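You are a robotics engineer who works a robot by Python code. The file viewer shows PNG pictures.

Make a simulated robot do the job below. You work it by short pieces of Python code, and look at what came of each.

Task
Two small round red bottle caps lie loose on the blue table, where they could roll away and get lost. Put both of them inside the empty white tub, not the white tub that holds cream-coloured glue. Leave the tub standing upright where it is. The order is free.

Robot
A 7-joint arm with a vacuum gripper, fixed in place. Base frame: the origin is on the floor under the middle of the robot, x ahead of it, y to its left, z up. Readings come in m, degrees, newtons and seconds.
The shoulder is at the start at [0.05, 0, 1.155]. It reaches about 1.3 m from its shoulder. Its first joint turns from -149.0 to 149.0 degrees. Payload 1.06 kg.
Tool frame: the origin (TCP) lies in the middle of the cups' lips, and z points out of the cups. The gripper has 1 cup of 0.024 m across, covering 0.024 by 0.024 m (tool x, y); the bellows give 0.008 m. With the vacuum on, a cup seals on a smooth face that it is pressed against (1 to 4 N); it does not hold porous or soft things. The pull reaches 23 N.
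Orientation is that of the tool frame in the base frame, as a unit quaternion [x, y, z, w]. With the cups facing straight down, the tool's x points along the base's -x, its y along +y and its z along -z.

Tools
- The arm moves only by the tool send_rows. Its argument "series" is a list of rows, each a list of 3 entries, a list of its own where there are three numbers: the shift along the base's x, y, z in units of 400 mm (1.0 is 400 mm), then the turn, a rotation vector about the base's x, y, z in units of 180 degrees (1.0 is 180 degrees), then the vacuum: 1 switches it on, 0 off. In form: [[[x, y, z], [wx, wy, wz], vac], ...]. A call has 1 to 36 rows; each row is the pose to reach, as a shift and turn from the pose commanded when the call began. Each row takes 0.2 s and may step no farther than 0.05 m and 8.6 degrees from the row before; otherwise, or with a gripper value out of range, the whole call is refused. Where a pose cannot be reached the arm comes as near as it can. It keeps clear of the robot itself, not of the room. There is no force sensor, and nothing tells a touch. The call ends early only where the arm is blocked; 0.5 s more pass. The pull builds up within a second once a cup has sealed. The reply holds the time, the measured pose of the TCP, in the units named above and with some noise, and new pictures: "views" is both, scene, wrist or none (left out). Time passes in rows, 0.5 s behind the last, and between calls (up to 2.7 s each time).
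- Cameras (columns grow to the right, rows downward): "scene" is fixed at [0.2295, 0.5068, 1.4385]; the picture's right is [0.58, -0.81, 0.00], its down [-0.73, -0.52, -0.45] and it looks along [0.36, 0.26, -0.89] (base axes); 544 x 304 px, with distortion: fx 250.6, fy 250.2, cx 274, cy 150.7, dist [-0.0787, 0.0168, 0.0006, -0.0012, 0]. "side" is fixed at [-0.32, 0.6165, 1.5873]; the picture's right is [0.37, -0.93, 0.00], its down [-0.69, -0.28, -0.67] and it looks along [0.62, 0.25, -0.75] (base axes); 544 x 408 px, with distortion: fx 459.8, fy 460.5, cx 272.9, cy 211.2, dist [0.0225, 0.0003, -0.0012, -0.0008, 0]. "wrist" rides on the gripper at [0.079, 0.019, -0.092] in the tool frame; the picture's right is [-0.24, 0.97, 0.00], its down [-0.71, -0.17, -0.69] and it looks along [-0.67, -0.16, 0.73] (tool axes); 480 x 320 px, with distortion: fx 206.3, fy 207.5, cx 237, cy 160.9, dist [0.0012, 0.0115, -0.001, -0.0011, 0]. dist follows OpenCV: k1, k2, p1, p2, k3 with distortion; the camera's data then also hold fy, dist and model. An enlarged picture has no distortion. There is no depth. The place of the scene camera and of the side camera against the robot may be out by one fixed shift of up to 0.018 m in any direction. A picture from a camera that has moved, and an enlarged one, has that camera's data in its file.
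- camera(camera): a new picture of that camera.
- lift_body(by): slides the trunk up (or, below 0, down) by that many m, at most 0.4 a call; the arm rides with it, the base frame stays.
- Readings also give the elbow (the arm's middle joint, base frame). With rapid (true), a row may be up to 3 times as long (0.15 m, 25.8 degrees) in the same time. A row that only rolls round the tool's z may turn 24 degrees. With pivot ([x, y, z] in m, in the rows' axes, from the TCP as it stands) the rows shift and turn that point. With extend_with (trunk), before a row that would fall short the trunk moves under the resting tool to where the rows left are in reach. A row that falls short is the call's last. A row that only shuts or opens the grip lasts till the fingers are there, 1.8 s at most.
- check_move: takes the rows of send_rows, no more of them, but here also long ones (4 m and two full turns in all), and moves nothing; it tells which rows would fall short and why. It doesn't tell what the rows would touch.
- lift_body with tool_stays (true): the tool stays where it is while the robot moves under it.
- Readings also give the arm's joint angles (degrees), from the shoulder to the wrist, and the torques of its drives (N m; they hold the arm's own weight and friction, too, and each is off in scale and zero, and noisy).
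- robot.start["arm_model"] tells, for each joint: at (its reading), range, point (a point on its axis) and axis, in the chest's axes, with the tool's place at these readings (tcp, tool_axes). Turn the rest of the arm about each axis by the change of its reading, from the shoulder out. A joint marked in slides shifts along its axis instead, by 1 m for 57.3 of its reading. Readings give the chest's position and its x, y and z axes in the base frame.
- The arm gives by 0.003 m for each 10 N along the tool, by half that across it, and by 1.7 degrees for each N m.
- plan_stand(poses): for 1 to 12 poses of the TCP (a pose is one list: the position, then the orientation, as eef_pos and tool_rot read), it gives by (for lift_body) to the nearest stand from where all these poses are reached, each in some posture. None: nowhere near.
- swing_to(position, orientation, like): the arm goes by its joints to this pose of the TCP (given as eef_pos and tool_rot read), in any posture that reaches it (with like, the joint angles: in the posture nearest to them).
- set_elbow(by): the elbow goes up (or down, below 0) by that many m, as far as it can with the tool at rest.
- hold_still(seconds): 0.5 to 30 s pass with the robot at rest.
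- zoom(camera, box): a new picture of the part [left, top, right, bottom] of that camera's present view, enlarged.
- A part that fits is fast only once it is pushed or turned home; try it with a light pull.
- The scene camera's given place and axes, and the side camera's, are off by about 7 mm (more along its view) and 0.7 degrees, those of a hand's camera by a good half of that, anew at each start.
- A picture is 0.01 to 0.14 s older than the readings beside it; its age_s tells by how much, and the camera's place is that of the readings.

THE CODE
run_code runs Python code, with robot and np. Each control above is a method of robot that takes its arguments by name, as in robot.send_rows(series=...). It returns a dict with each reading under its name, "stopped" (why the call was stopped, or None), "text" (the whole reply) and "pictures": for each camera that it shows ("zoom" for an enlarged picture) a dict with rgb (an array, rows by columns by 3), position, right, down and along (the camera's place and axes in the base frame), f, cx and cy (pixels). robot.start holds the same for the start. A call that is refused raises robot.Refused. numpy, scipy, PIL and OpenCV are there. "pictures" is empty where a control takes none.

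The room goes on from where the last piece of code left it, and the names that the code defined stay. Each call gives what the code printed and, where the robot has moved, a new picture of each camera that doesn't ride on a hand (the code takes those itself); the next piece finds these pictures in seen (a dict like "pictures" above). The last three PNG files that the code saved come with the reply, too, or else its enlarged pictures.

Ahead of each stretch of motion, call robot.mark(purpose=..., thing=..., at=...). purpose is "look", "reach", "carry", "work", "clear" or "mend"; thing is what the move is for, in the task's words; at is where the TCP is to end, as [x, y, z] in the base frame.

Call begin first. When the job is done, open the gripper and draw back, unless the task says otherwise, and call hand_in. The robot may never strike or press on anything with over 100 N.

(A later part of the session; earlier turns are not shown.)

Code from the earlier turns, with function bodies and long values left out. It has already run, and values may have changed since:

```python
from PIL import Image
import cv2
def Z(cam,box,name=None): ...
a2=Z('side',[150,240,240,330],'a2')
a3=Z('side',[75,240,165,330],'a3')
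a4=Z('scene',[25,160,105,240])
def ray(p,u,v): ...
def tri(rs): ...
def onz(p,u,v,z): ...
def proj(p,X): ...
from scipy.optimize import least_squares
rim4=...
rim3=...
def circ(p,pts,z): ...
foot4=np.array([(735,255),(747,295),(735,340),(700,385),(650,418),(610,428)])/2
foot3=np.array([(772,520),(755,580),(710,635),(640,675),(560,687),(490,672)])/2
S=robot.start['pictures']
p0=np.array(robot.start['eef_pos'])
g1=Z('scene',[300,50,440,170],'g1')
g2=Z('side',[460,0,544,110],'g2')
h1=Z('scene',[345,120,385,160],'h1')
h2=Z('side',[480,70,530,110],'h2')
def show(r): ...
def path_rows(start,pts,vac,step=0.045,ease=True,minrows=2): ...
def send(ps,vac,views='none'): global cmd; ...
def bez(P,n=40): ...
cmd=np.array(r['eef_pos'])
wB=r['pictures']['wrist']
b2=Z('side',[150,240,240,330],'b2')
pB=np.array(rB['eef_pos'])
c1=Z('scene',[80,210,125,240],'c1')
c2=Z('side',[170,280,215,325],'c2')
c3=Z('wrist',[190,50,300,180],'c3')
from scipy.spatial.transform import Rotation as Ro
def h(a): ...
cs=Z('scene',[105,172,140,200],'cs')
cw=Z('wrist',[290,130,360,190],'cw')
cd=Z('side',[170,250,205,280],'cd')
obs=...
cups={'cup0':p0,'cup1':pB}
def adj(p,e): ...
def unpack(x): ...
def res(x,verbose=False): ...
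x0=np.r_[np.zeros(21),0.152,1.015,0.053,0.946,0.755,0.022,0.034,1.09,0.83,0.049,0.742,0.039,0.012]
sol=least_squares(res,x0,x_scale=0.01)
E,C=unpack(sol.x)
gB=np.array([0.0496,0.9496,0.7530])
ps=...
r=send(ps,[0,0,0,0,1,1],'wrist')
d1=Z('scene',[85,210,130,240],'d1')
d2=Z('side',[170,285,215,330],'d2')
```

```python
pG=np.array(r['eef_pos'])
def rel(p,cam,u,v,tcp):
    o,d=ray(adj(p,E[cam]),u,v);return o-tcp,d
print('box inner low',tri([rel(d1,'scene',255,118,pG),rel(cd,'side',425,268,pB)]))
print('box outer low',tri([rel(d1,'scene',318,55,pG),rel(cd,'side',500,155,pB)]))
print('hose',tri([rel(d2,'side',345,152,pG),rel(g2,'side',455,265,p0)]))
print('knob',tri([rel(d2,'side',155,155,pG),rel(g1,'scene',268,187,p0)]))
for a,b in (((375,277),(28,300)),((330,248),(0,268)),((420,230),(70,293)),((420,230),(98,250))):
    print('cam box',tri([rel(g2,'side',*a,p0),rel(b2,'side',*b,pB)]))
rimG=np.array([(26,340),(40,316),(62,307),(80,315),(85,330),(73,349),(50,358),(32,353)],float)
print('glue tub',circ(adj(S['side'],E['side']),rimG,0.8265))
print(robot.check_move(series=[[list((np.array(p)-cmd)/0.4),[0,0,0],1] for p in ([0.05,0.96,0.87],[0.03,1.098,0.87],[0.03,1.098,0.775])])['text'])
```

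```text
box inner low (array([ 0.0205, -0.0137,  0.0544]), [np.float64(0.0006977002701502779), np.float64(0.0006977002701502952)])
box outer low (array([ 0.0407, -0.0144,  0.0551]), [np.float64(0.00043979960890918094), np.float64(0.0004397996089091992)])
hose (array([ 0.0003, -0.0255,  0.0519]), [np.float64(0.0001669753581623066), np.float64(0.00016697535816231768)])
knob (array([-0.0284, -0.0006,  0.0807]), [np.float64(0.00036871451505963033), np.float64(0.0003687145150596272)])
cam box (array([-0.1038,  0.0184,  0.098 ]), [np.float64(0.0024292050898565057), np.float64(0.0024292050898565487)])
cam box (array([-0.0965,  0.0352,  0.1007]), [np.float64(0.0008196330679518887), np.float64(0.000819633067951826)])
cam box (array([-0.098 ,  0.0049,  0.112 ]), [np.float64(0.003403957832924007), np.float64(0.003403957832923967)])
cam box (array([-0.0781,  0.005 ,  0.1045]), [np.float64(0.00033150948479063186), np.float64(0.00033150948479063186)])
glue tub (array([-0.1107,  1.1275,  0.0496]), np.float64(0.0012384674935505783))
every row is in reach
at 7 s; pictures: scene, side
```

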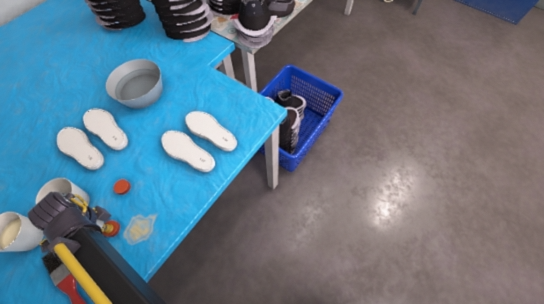

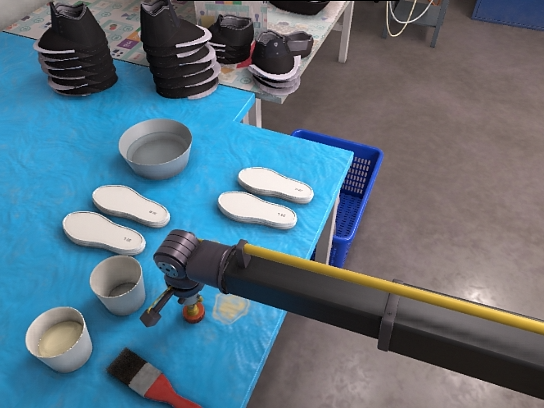

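```python
fl=h([(440,512),(470,455),(530,412),(610,389),(685,397)])
for z in (0.741,0.744,0.747,0.75):
    P=np.array([onz(adj(a3,E['side']),u,v,z)[:2] for u,v in fl]);print(z,np.linalg.norm(P-np.array(C['rim'][:2]),axis=1))
over=np.array([0.0245,1.0985,0.858])
robot.mark(purpose='carry',thing='red bottle cap into the empty white tub',at=[0.0245,1.0985,0.763])
pts=bez([cmd,[0.0496,0.9496,0.86],[0.047,0.97,0.895],[0.0245,1.085,0.89],over])
ps=path_rows(cmd,pts,1,step=0.035);print(np.array(ps))
r=send(ps,1,'wrist');wT=r['pictures']['wrist'];pT=np.array(r['eef_pos'])
Image.fromarray(cv2.resize(wT['rgb'],None,fx=2,fy=2,interpolation=cv2.INTER_CUBIC)).save('wT.png')
e1=Z('scene',[15,160,105,230],'e1');e2=Z('side',[65,225,165,325],'e2')
```

```text
0.741 [0.0389 0.0408 0.0404 0.0396 0.0389]
0.744 [0.0374 0.0388 0.0381 0.0375 0.0374]
0.747 [0.0361 0.0369 0.0359 0.0355 0.036 ]
0.75 [0.0348 0.0349 0.0337 0.0334 0.0347]
[[0.0496 0.9497 0.7604]
 [0.0495 0.9503 0.7802]
 [0.0489 0.9541 0.8122]
 [0.0471 0.9645 0.8425]
 [0.0434 0.9857 0.866 ]
 [0.0382 1.0149 0.8781]
 [0.0326 1.0464 0.8802]
 [0.0273 1.0775 0.874 ]
 [0.0248 1.0943 0.8641]
 [0.0245 1.0985 0.858 ]]
{'stopped': None, 'clock': 9.5, 'eef_pos': [0.0245, 1.0988, 0.8554], 'tool_rot': [0.0, 1.0, -0.001, 0.0], 'joint angles': [-91.3, 90.8, 17.9, 17.6, 0.0, -90.8, 91.4], 'joint torques': [0.12, 7.59, 0.13, 0.25, -0.28, -0.06, 0.05], 'chest position': [0.001, 0.0001, 1.0351]}
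cmd [0.0245 1.0985 0.858 ]
at 10 s; pictures: scene, side, wT.png, e1.png, e2.png
```

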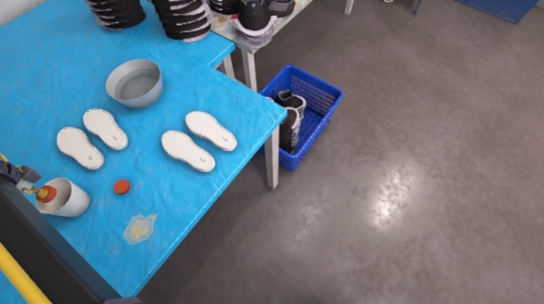

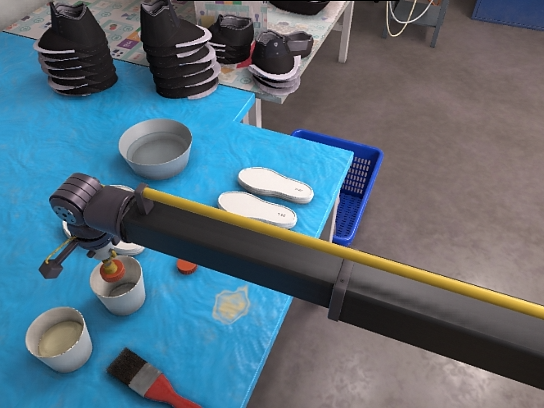

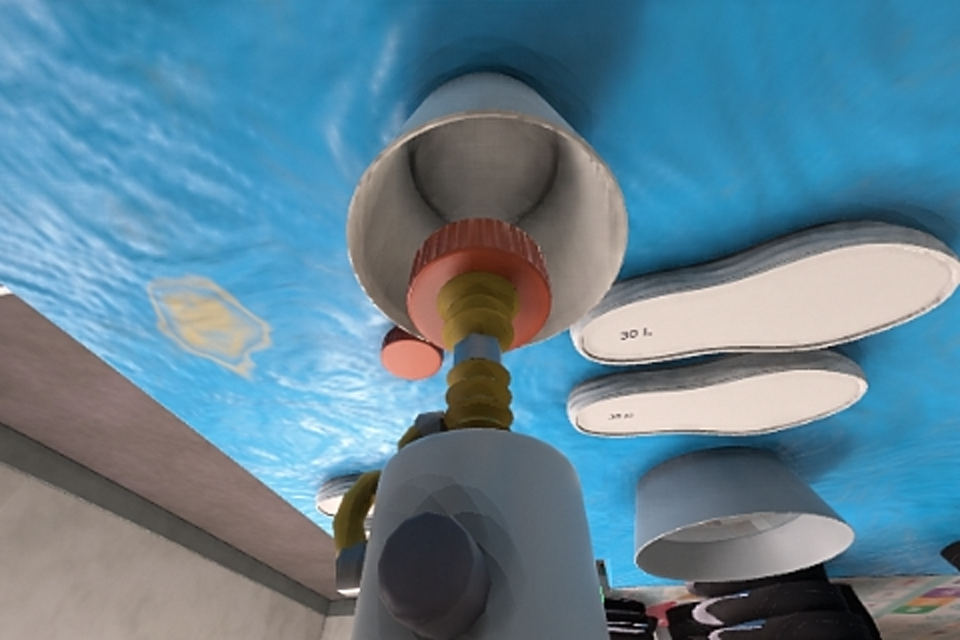

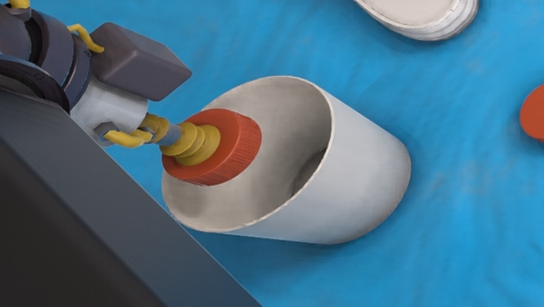

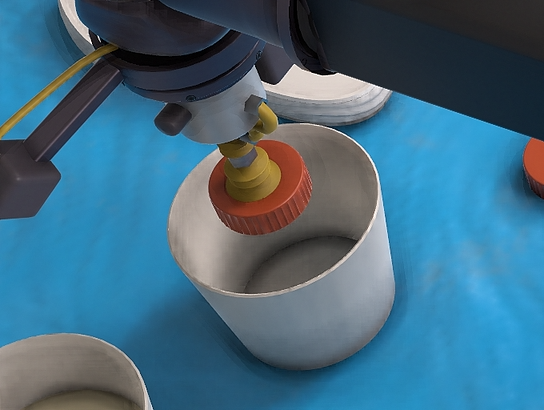

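```python
rimT=h([(347,235),(360,185),(410,132),(487,112),(560,130),(610,175),(628,225),(615,275),(575,320),(375,305)])
print(circ(adj(wT,E['wrist']),rimT,0.8265))
flT=h([(411,155),(420,195),(440,215),(530,212),(552,185),(558,150)])
for z in (0.743,0.746): print(circ(adj(wT,E['wrist']),flT,z))
print('cap A',onz(adj(wT,E['wrist']),*h((411,359)),0.756))
print('cam box',tri([rel(e2,'side',35,216,pT),rel(g1,'scene',154,273,p0)]),tri([rel(e2,'side',35,216,pT),rel(g1,'scene',217,240,p0)]))
print('box',tri([rel(e1,'scene',192,73,pT),rel(cd,'side',500,155,pB)]))
print(robot.check_move(series=[[list((np.array(p)-cmd)/0.4),[0,0,0],1] for p in ([0.0245,1.098,0.763],)])['text'])
```

```text
(array([0.0293, 1.0991, 0.0492]), np.float64(0.0004619722139545287))
(array([0.0297, 1.099 , 0.0375]), np.float64(0.0003692818293672764))
(array([0.0284, 1.0993, 0.0369]), np.float64(0.0003639724433658529))
cap A [0.1481 1.0185 0.756 ]
cam box (array([-0.0891,  0.0191,  0.0807]), [np.float64(0.0024069494794227023), np.float64(0.0024069494794226897)]) (array([-0.0915,  0.0019,  0.1112]), [np.float64(0.007208379497586121), np.float64(0.007208379497586118)])
box (array([ 0.0399, -0.0148,  0.0566]), [np.float64(0.00022568616080308318), np.float64(0.00022568616080308301)])
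every row is in reach
at 10 s; pictures: scene, side
```

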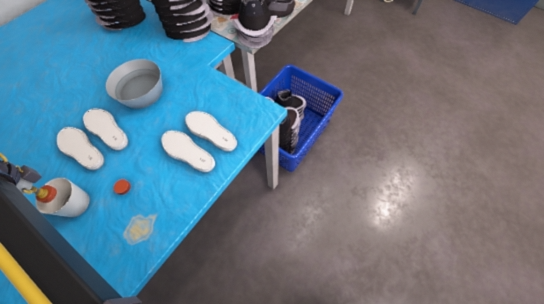

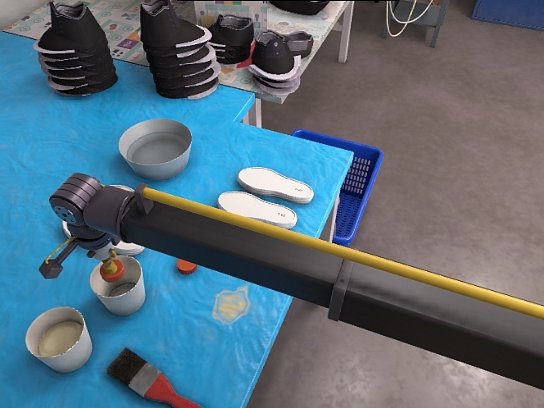

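```python
dn=np.array([0.0245,1.0985,0.7635])
robot.mark(purpose='carry',thing='red bottle cap into the empty white tub',at=dn.tolist())
ps=[np.array([*dn[:2],z]) for z in (0.848,0.826,0.802,0.782,0.769,0.7635)]
r=send(ps,1)
robot.mark(purpose='clear',thing='red bottle cap',at=dn.tolist())
r=send([dn],0,'wrist')
Image.fromarray(cv2.resize(r['pictures']['wrist']['rgb'],None,fx=2,fy=2,interpolation=cv2.INTER_CUBIC)).save('wT.png')
e1=Z('scene',[15,160,105,230],'e1');e2=Z('side',[65,225,165,325],'e2')
```

```text
{'stopped': None, 'clock': 11.1, 'eef_pos': [0.0235, 1.098, 0.7619], 'tool_rot': [0.0, 1.0, 0.0, 0.0], 'joint angles': [-91.4, 85.9, 18.0, 17.6, 0.0, -85.9, 91.4], 'joint torques': [-0.09, 7.4, -0.41, 0.49, -0.26, -0.11, 0.1], 'chest position': [0.001, 0.0001, 1.0351]}
cmd [0.0245 1.0985 0.7635]
{'stopped': None, 'clock': 12.0, 'eef_pos': [0.0243, 1.0976, 0.7621], 'tool_rot': [0.0, 1.0, 0.0, 0.0], 'joint angles': [-91.4, 85.9, 18.0, 17.6, 0.0, -85.9, 91.4], 'joint torques': [-0.01, 33.0, -2.37, -1.26, -0.26, -0.16, 0.13], 'chest position': [-0.0003, -0.0, 1.0338]}
cmd [0.0245 1.0985 0.7635]
at 12 s; pictures: scene, side, wT.png, e1.png, e2.png
```

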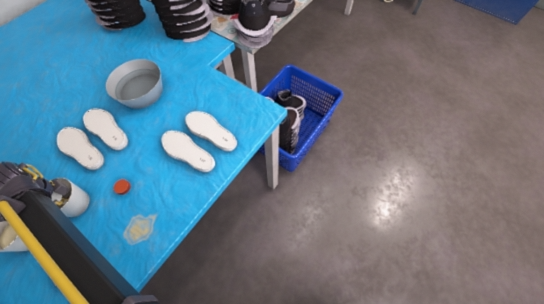

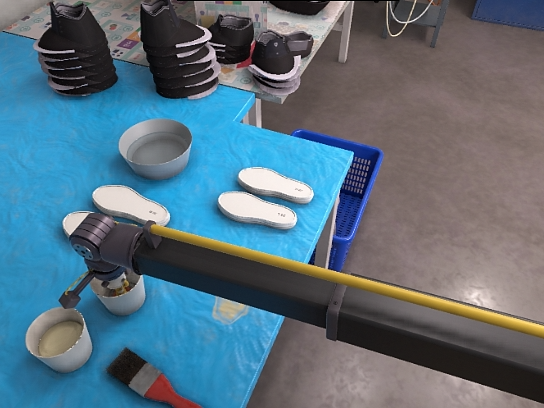

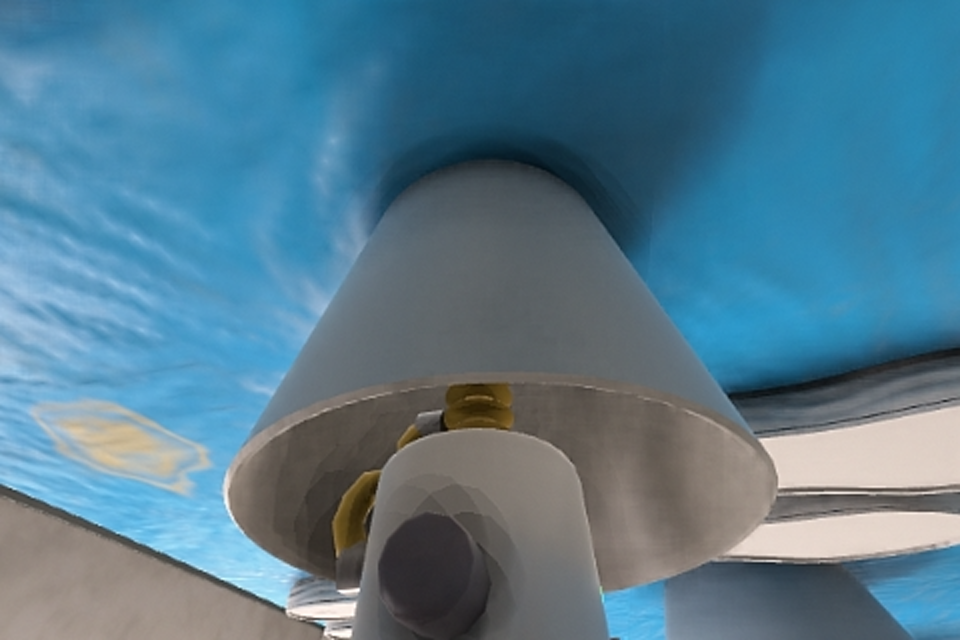

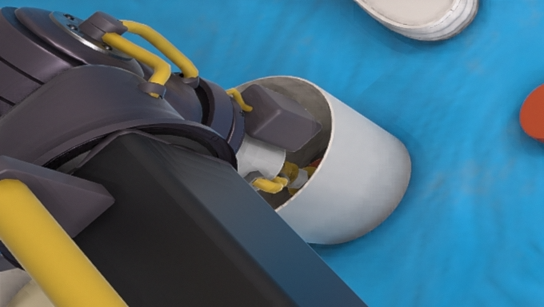

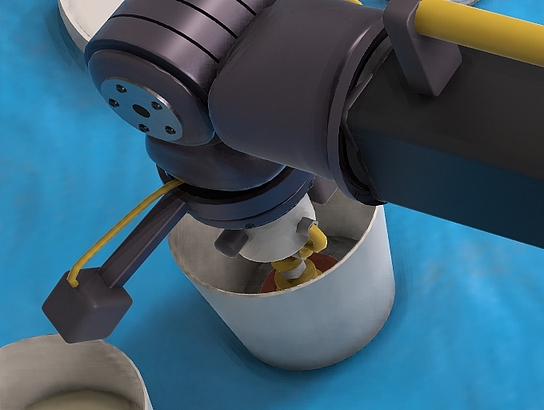

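```python
up=np.array([0.027,1.097,0.858])
robot.mark(purpose='clear',thing='red bottle cap',at=up.tolist())
ps=[np.array([*dn[:2],z]) for z in (0.772,0.794,0.822,0.846)]+[up]
r=send(ps,0,'wrist')
Image.fromarray(cv2.resize(r['pictures']['wrist']['rgb'],None,fx=2,fy=2,interpolation=cv2.INTER_CUBIC)).save('wT.png');wU=r['pictures']['wrist']
e2=Z('side',[65,225,165,325],'e2')
```

```text
{'stopped': None, 'clock': 13.4, 'eef_pos': [0.0257, 1.0973, 0.8575], 'tool_rot': [0.0, 1.0, 0.0, 0.0], 'joint angles': [-91.3, 90.9, 17.8, 17.5, 0.0, -90.9, 91.3], 'joint torques': [-0.01, 32.33, 0.66, 1.06, -0.26, -0.14, 0.15], 'chest position': [-0.0003, 0.0001, 1.0338]}
cmd [0.027 1.097 0.858]
at 13 s; pictures: scene, side, wT.png, e2.png
```

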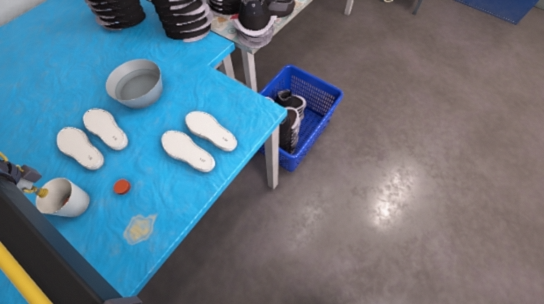

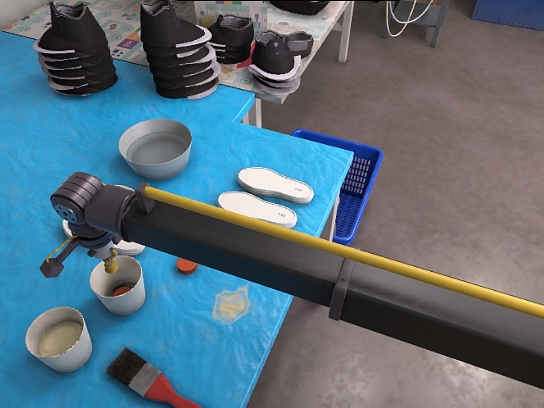

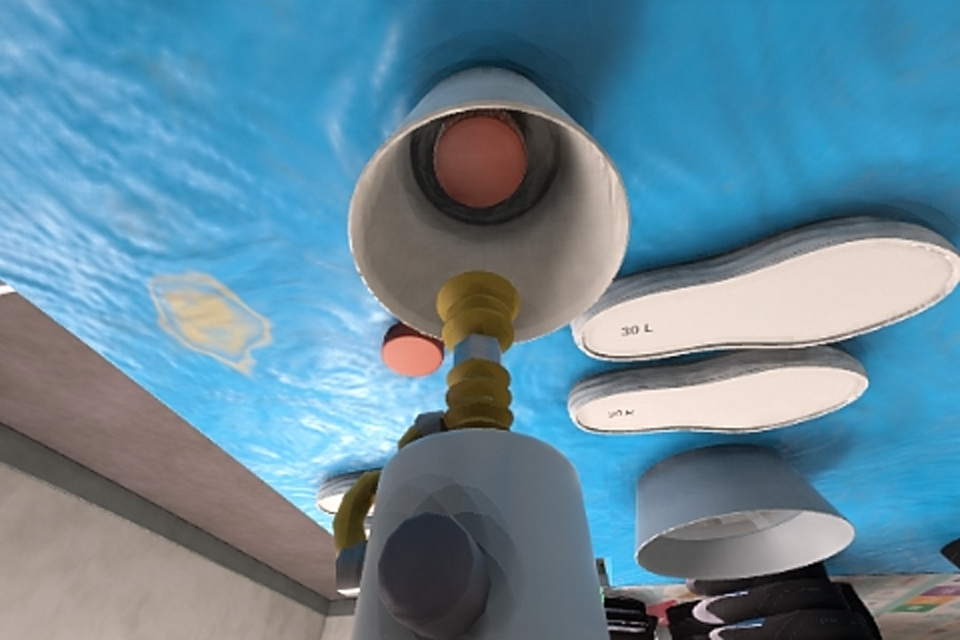

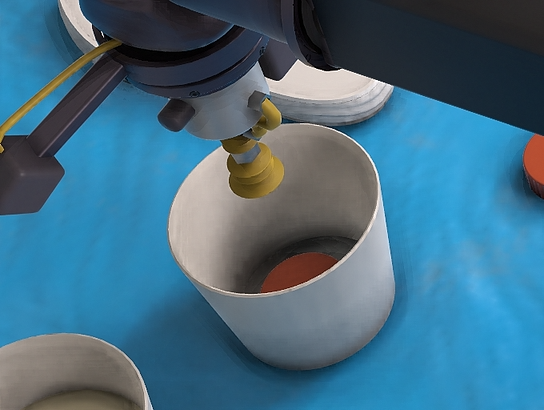

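```python
capT=h([(434,162),(447,128),(480,116),(513,129),(526,162),(513,195),(480,208),(447,195)])
for z in (0.757,0.759,0.761): print(z,circ(adj(wU,E['wrist']),capT,z))
gA=np.array([0.1492,1.0191,0.7540])
robot.mark(purpose='reach',thing='second red bottle cap',at=gA.tolist())
pre=np.array([*gA[:2],0.775])
pts=bez([cmd,[0.09,1.055,0.875],[0.149,1.019,0.86],pre])
ps=path_rows(cmd,pts,0,step=0.04)[:-1]
ps+=[np.array([*gA[:2],z]) for z in (0.768,0.760,0.756)]+[gA]
print(np.array(ps))
r=send(ps,[0]*(len(ps)-2)+[1,1],'wrist')
d1=Z('scene',[95,170,140,200],'d1');d2=Z('side',[165,240,210,285],'d2');d3=Z('wrist',[190,100,290,190],'d3')
```

```text
0.757 (array([0.0261, 1.0971, 0.0223]), np.float64(0.00022319777730608908))
0.759 (array([0.0252, 1.0973, 0.022 ]), np.float64(0.00022091859689937028))
0.761 (array([0.0244, 1.0974, 0.0218]), np.float64(0.00021863941649266348))
[[0.0336 1.0926 0.8596]
 [0.0514 1.0809 0.8629]
 [0.0807 1.0619 0.8637]
 [0.1094 1.0437 0.8559]
 [0.1333 1.0288 0.8356]
 [0.1463 1.0208 0.8044]
 [0.149  1.0192 0.7831]
 [0.1492 1.0191 0.768 ]
 [0.1492 1.0191 0.76  ]
 [0.1492 1.0191 0.756 ]
 [0.1492 1.0191 0.754 ]]
{'stopped': None, 'clock': 15.7, 'eef_pos': [0.1496, 1.0187, 0.7558], 'tool_rot': [0.0, 1.0, 0.0, 0.0], 'joint angles': [-84.4, 85.2, 15.8, 15.5, 0.0, -85.2, 84.4], 'joint torques': [-0.21, 1.51, -0.16, 1.14, -0.27, -0.05, 0.06], 'chest position': [-0.0004, -0.0005, 1.0339]}
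cmd [0.1492 1.0191 0.754 ]
at 16 s; pictures: scene, side, d1.png, d2.png, d3.png
```

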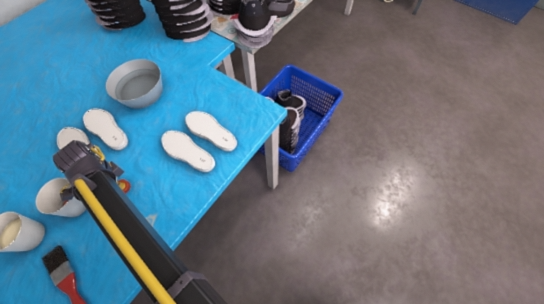

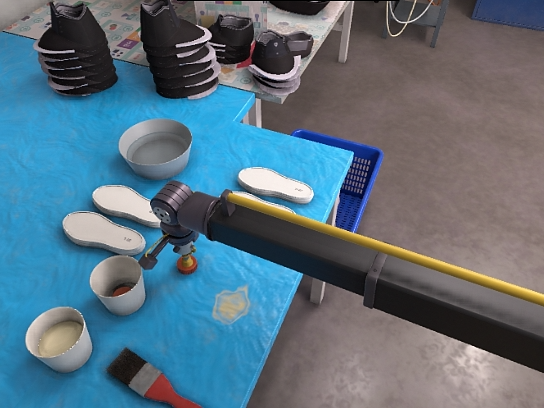

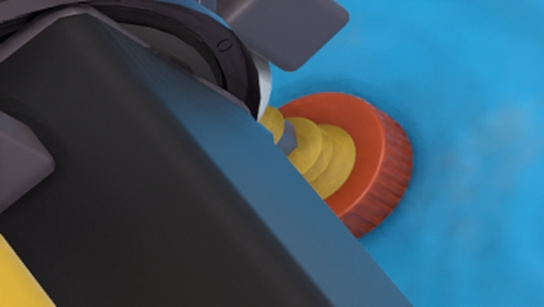

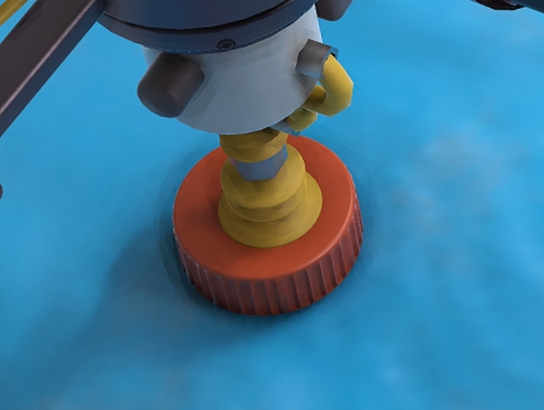

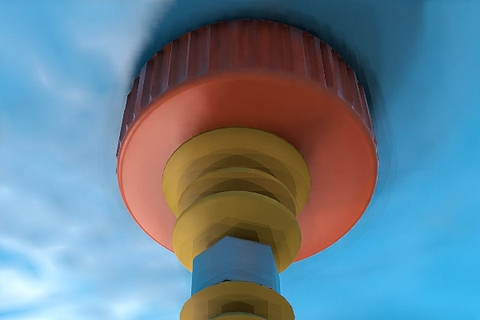

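```python
dn2=np.array([0.0255,1.0975,0.7785])
robot.mark(purpose='carry',thing='second red bottle cap into the empty white tub',at=dn2.tolist())
over=np.array([*dn2[:2],0.850])
pts=bez([cmd,[0.1492,1.0191,0.86],[0.135,1.028,0.90],[0.028,1.096,0.905],over])
ps=path_rows(cmd,pts,1,step=0.035)[:-1]
ps+=[np.array([*dn2[:2],z]) for z in (0.843,0.823,0.802,0.786)]+[dn2]
print(np.array(ps))
r=send(ps,1,'wrist')
Image.fromarray(cv2.resize(r['pictures']['wrist']['rgb'],None,fx=2,fy=2,interpolation=cv2.INTER_CUBIC)).save('wT.png')
e1=Z('scene',[15,160,105,230],'e1');e2=Z('side',[80,250,160,320],'e2')
```

```text
[[0.1492 1.0191 0.7617]
 [0.1486 1.0195 0.7823]
 [0.1453 1.0215 0.8155]
 [0.1359 1.0275 0.8469]
 [0.1172 1.0394 0.8716]
 [0.0913 1.0558 0.8843]
 [0.0632 1.0736 0.8854]
 [0.037  1.0902 0.8738]
 [0.0268 1.0967 0.8576]
 [0.0255 1.0975 0.843 ]
 [0.0255 1.0975 0.823 ]
 [0.0255 1.0975 0.802 ]
 [0.0255 1.0975 0.786 ]
 [0.0255 1.0975 0.7785]]
{'stopped': None, 'clock': 19.0, 'eef_pos': [0.025, 1.0961, 0.7783], 'tool_rot': [0.0, 1.0, 0.0, 0.0], 'joint angles': [-91.3, 86.7, 17.9, 17.6, 0.0, -86.7, 91.3], 'joint torques': [0.24, 7.72, -0.26, 0.69, -0.24, -0.13, 0.08], 'chest position': [-0.0003, -0.0001, 1.0338]}
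cmd [0.0255 1.0975 0.7785]
at 19 s; pictures: scene, side, wT.png, e1.png, e2.png
```

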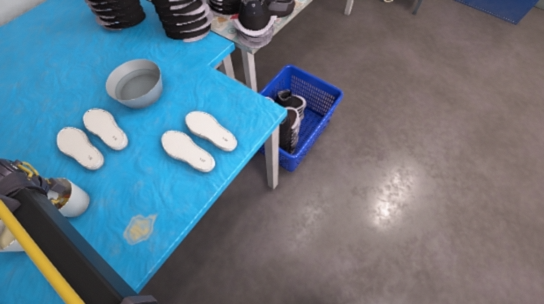

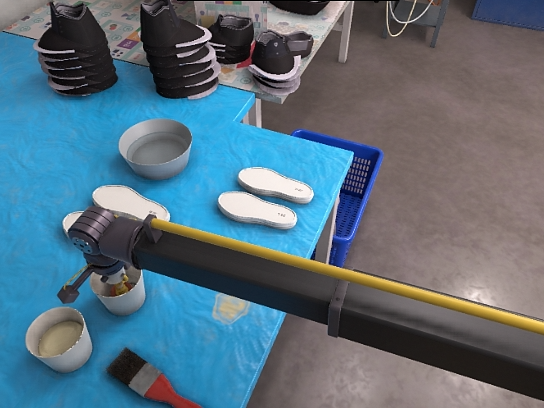

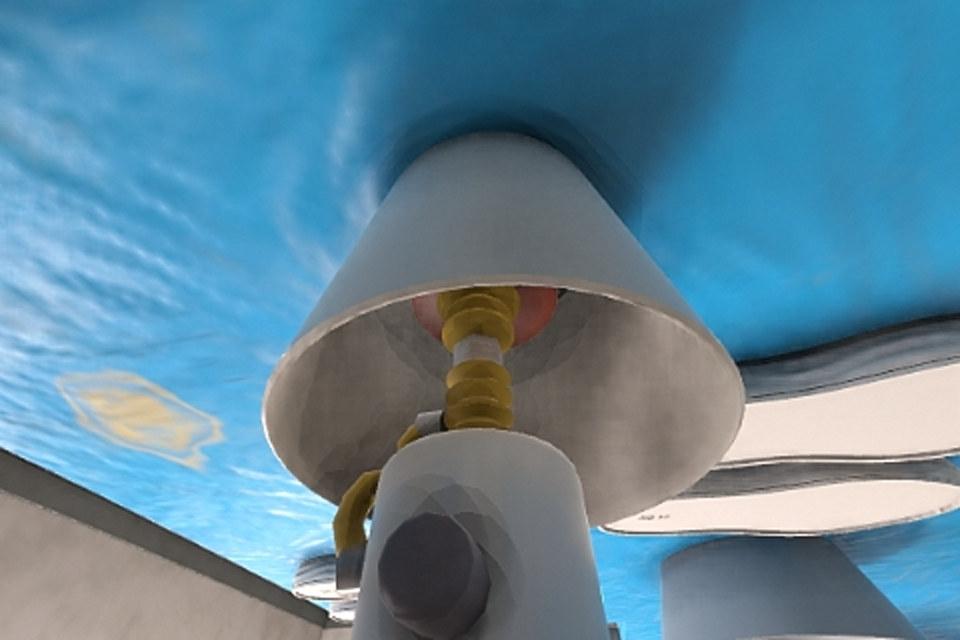

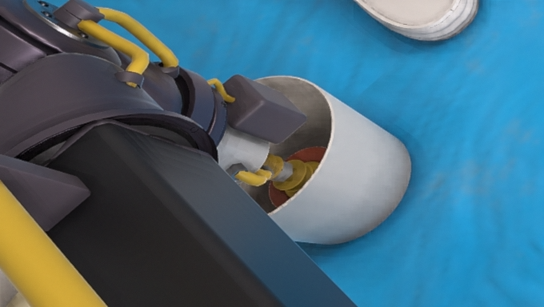

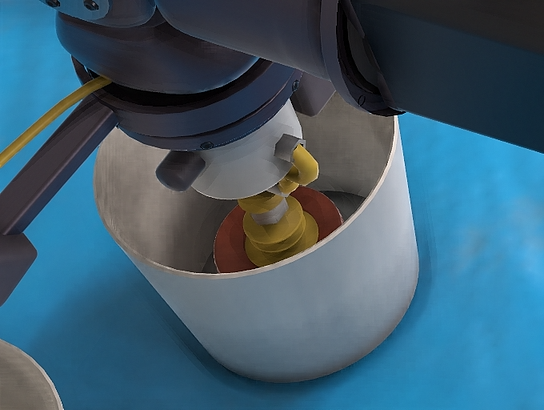

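```python
end=np.array([0.04,1.04,0.95])
robot.mark(purpose='clear',thing='second red bottle cap',at=end.tolist())
ps=[dn2]*4+[np.array([*dn2[:2],z]) for z in (0.787,0.808,0.838,0.872)]+[np.array(p) for p in ([0.028,1.088,0.905],[0.033,1.068,0.932],[0.038,1.048,0.946])]+[end]
r=send(ps,0,'wrist');wE=r['pictures']['wrist']
u,v=proj(wE,[0.03,1.099,0.80]);print(u,v)
f3=Z('wrist',[int(u-70),max(0,int(v-55)),int(u+70),int(v+55)],'f3')
f1=Z('scene',[25,160,105,240],'f1');f2=Z('side',[75,240,165,330],'f2')
```

```text
{'stopped': None, 'clock': 22.4, 'eef_pos': [0.0408, 1.0392, 0.9488], 'tool_rot': [0.0, 1.0, 0.0, 0.0], 'joint angles': [-90.5, 95.9, 16.3, 16.0, 0.0, -95.9, 90.5], 'joint torques': [-0.47, 30.91, 4.14, 3.35, -0.3, -0.22, 0.15], 'chest position': [-0.0004, 0.0001, 1.0338]}
cmd [0.04 1.04 0.95]
290.23029302035485 39.499869035041996
at 22 s; pictures: scene, side, f3.png, f1.png, f2.png
```

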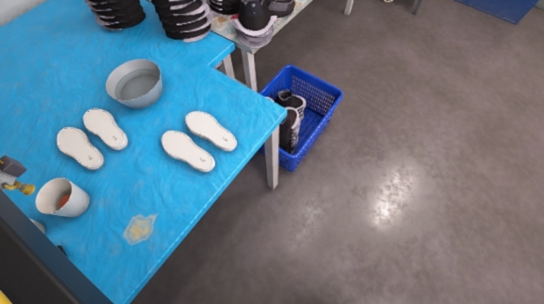

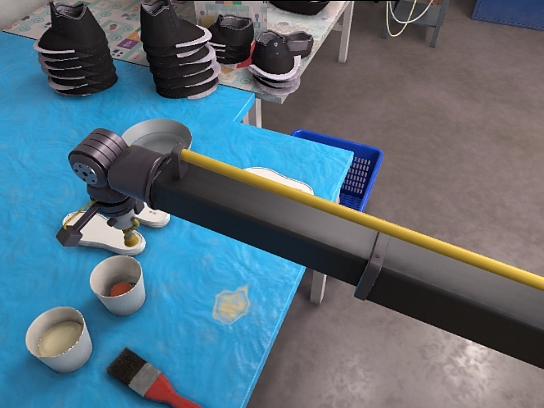

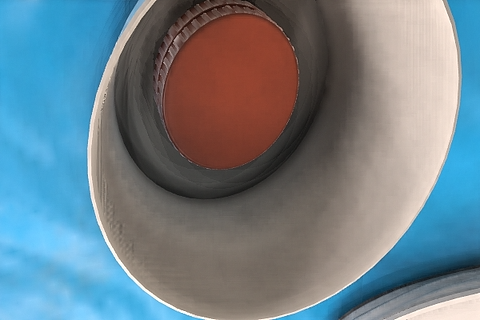

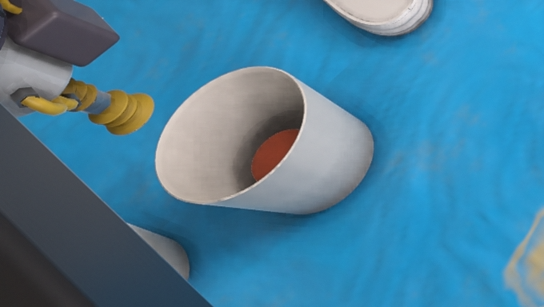

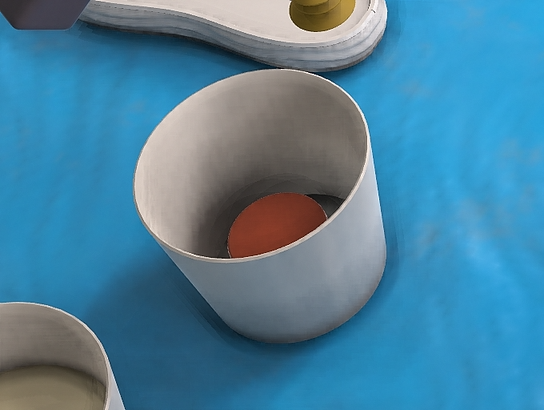

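Request:
hand_in()

```text
Handed in.
```

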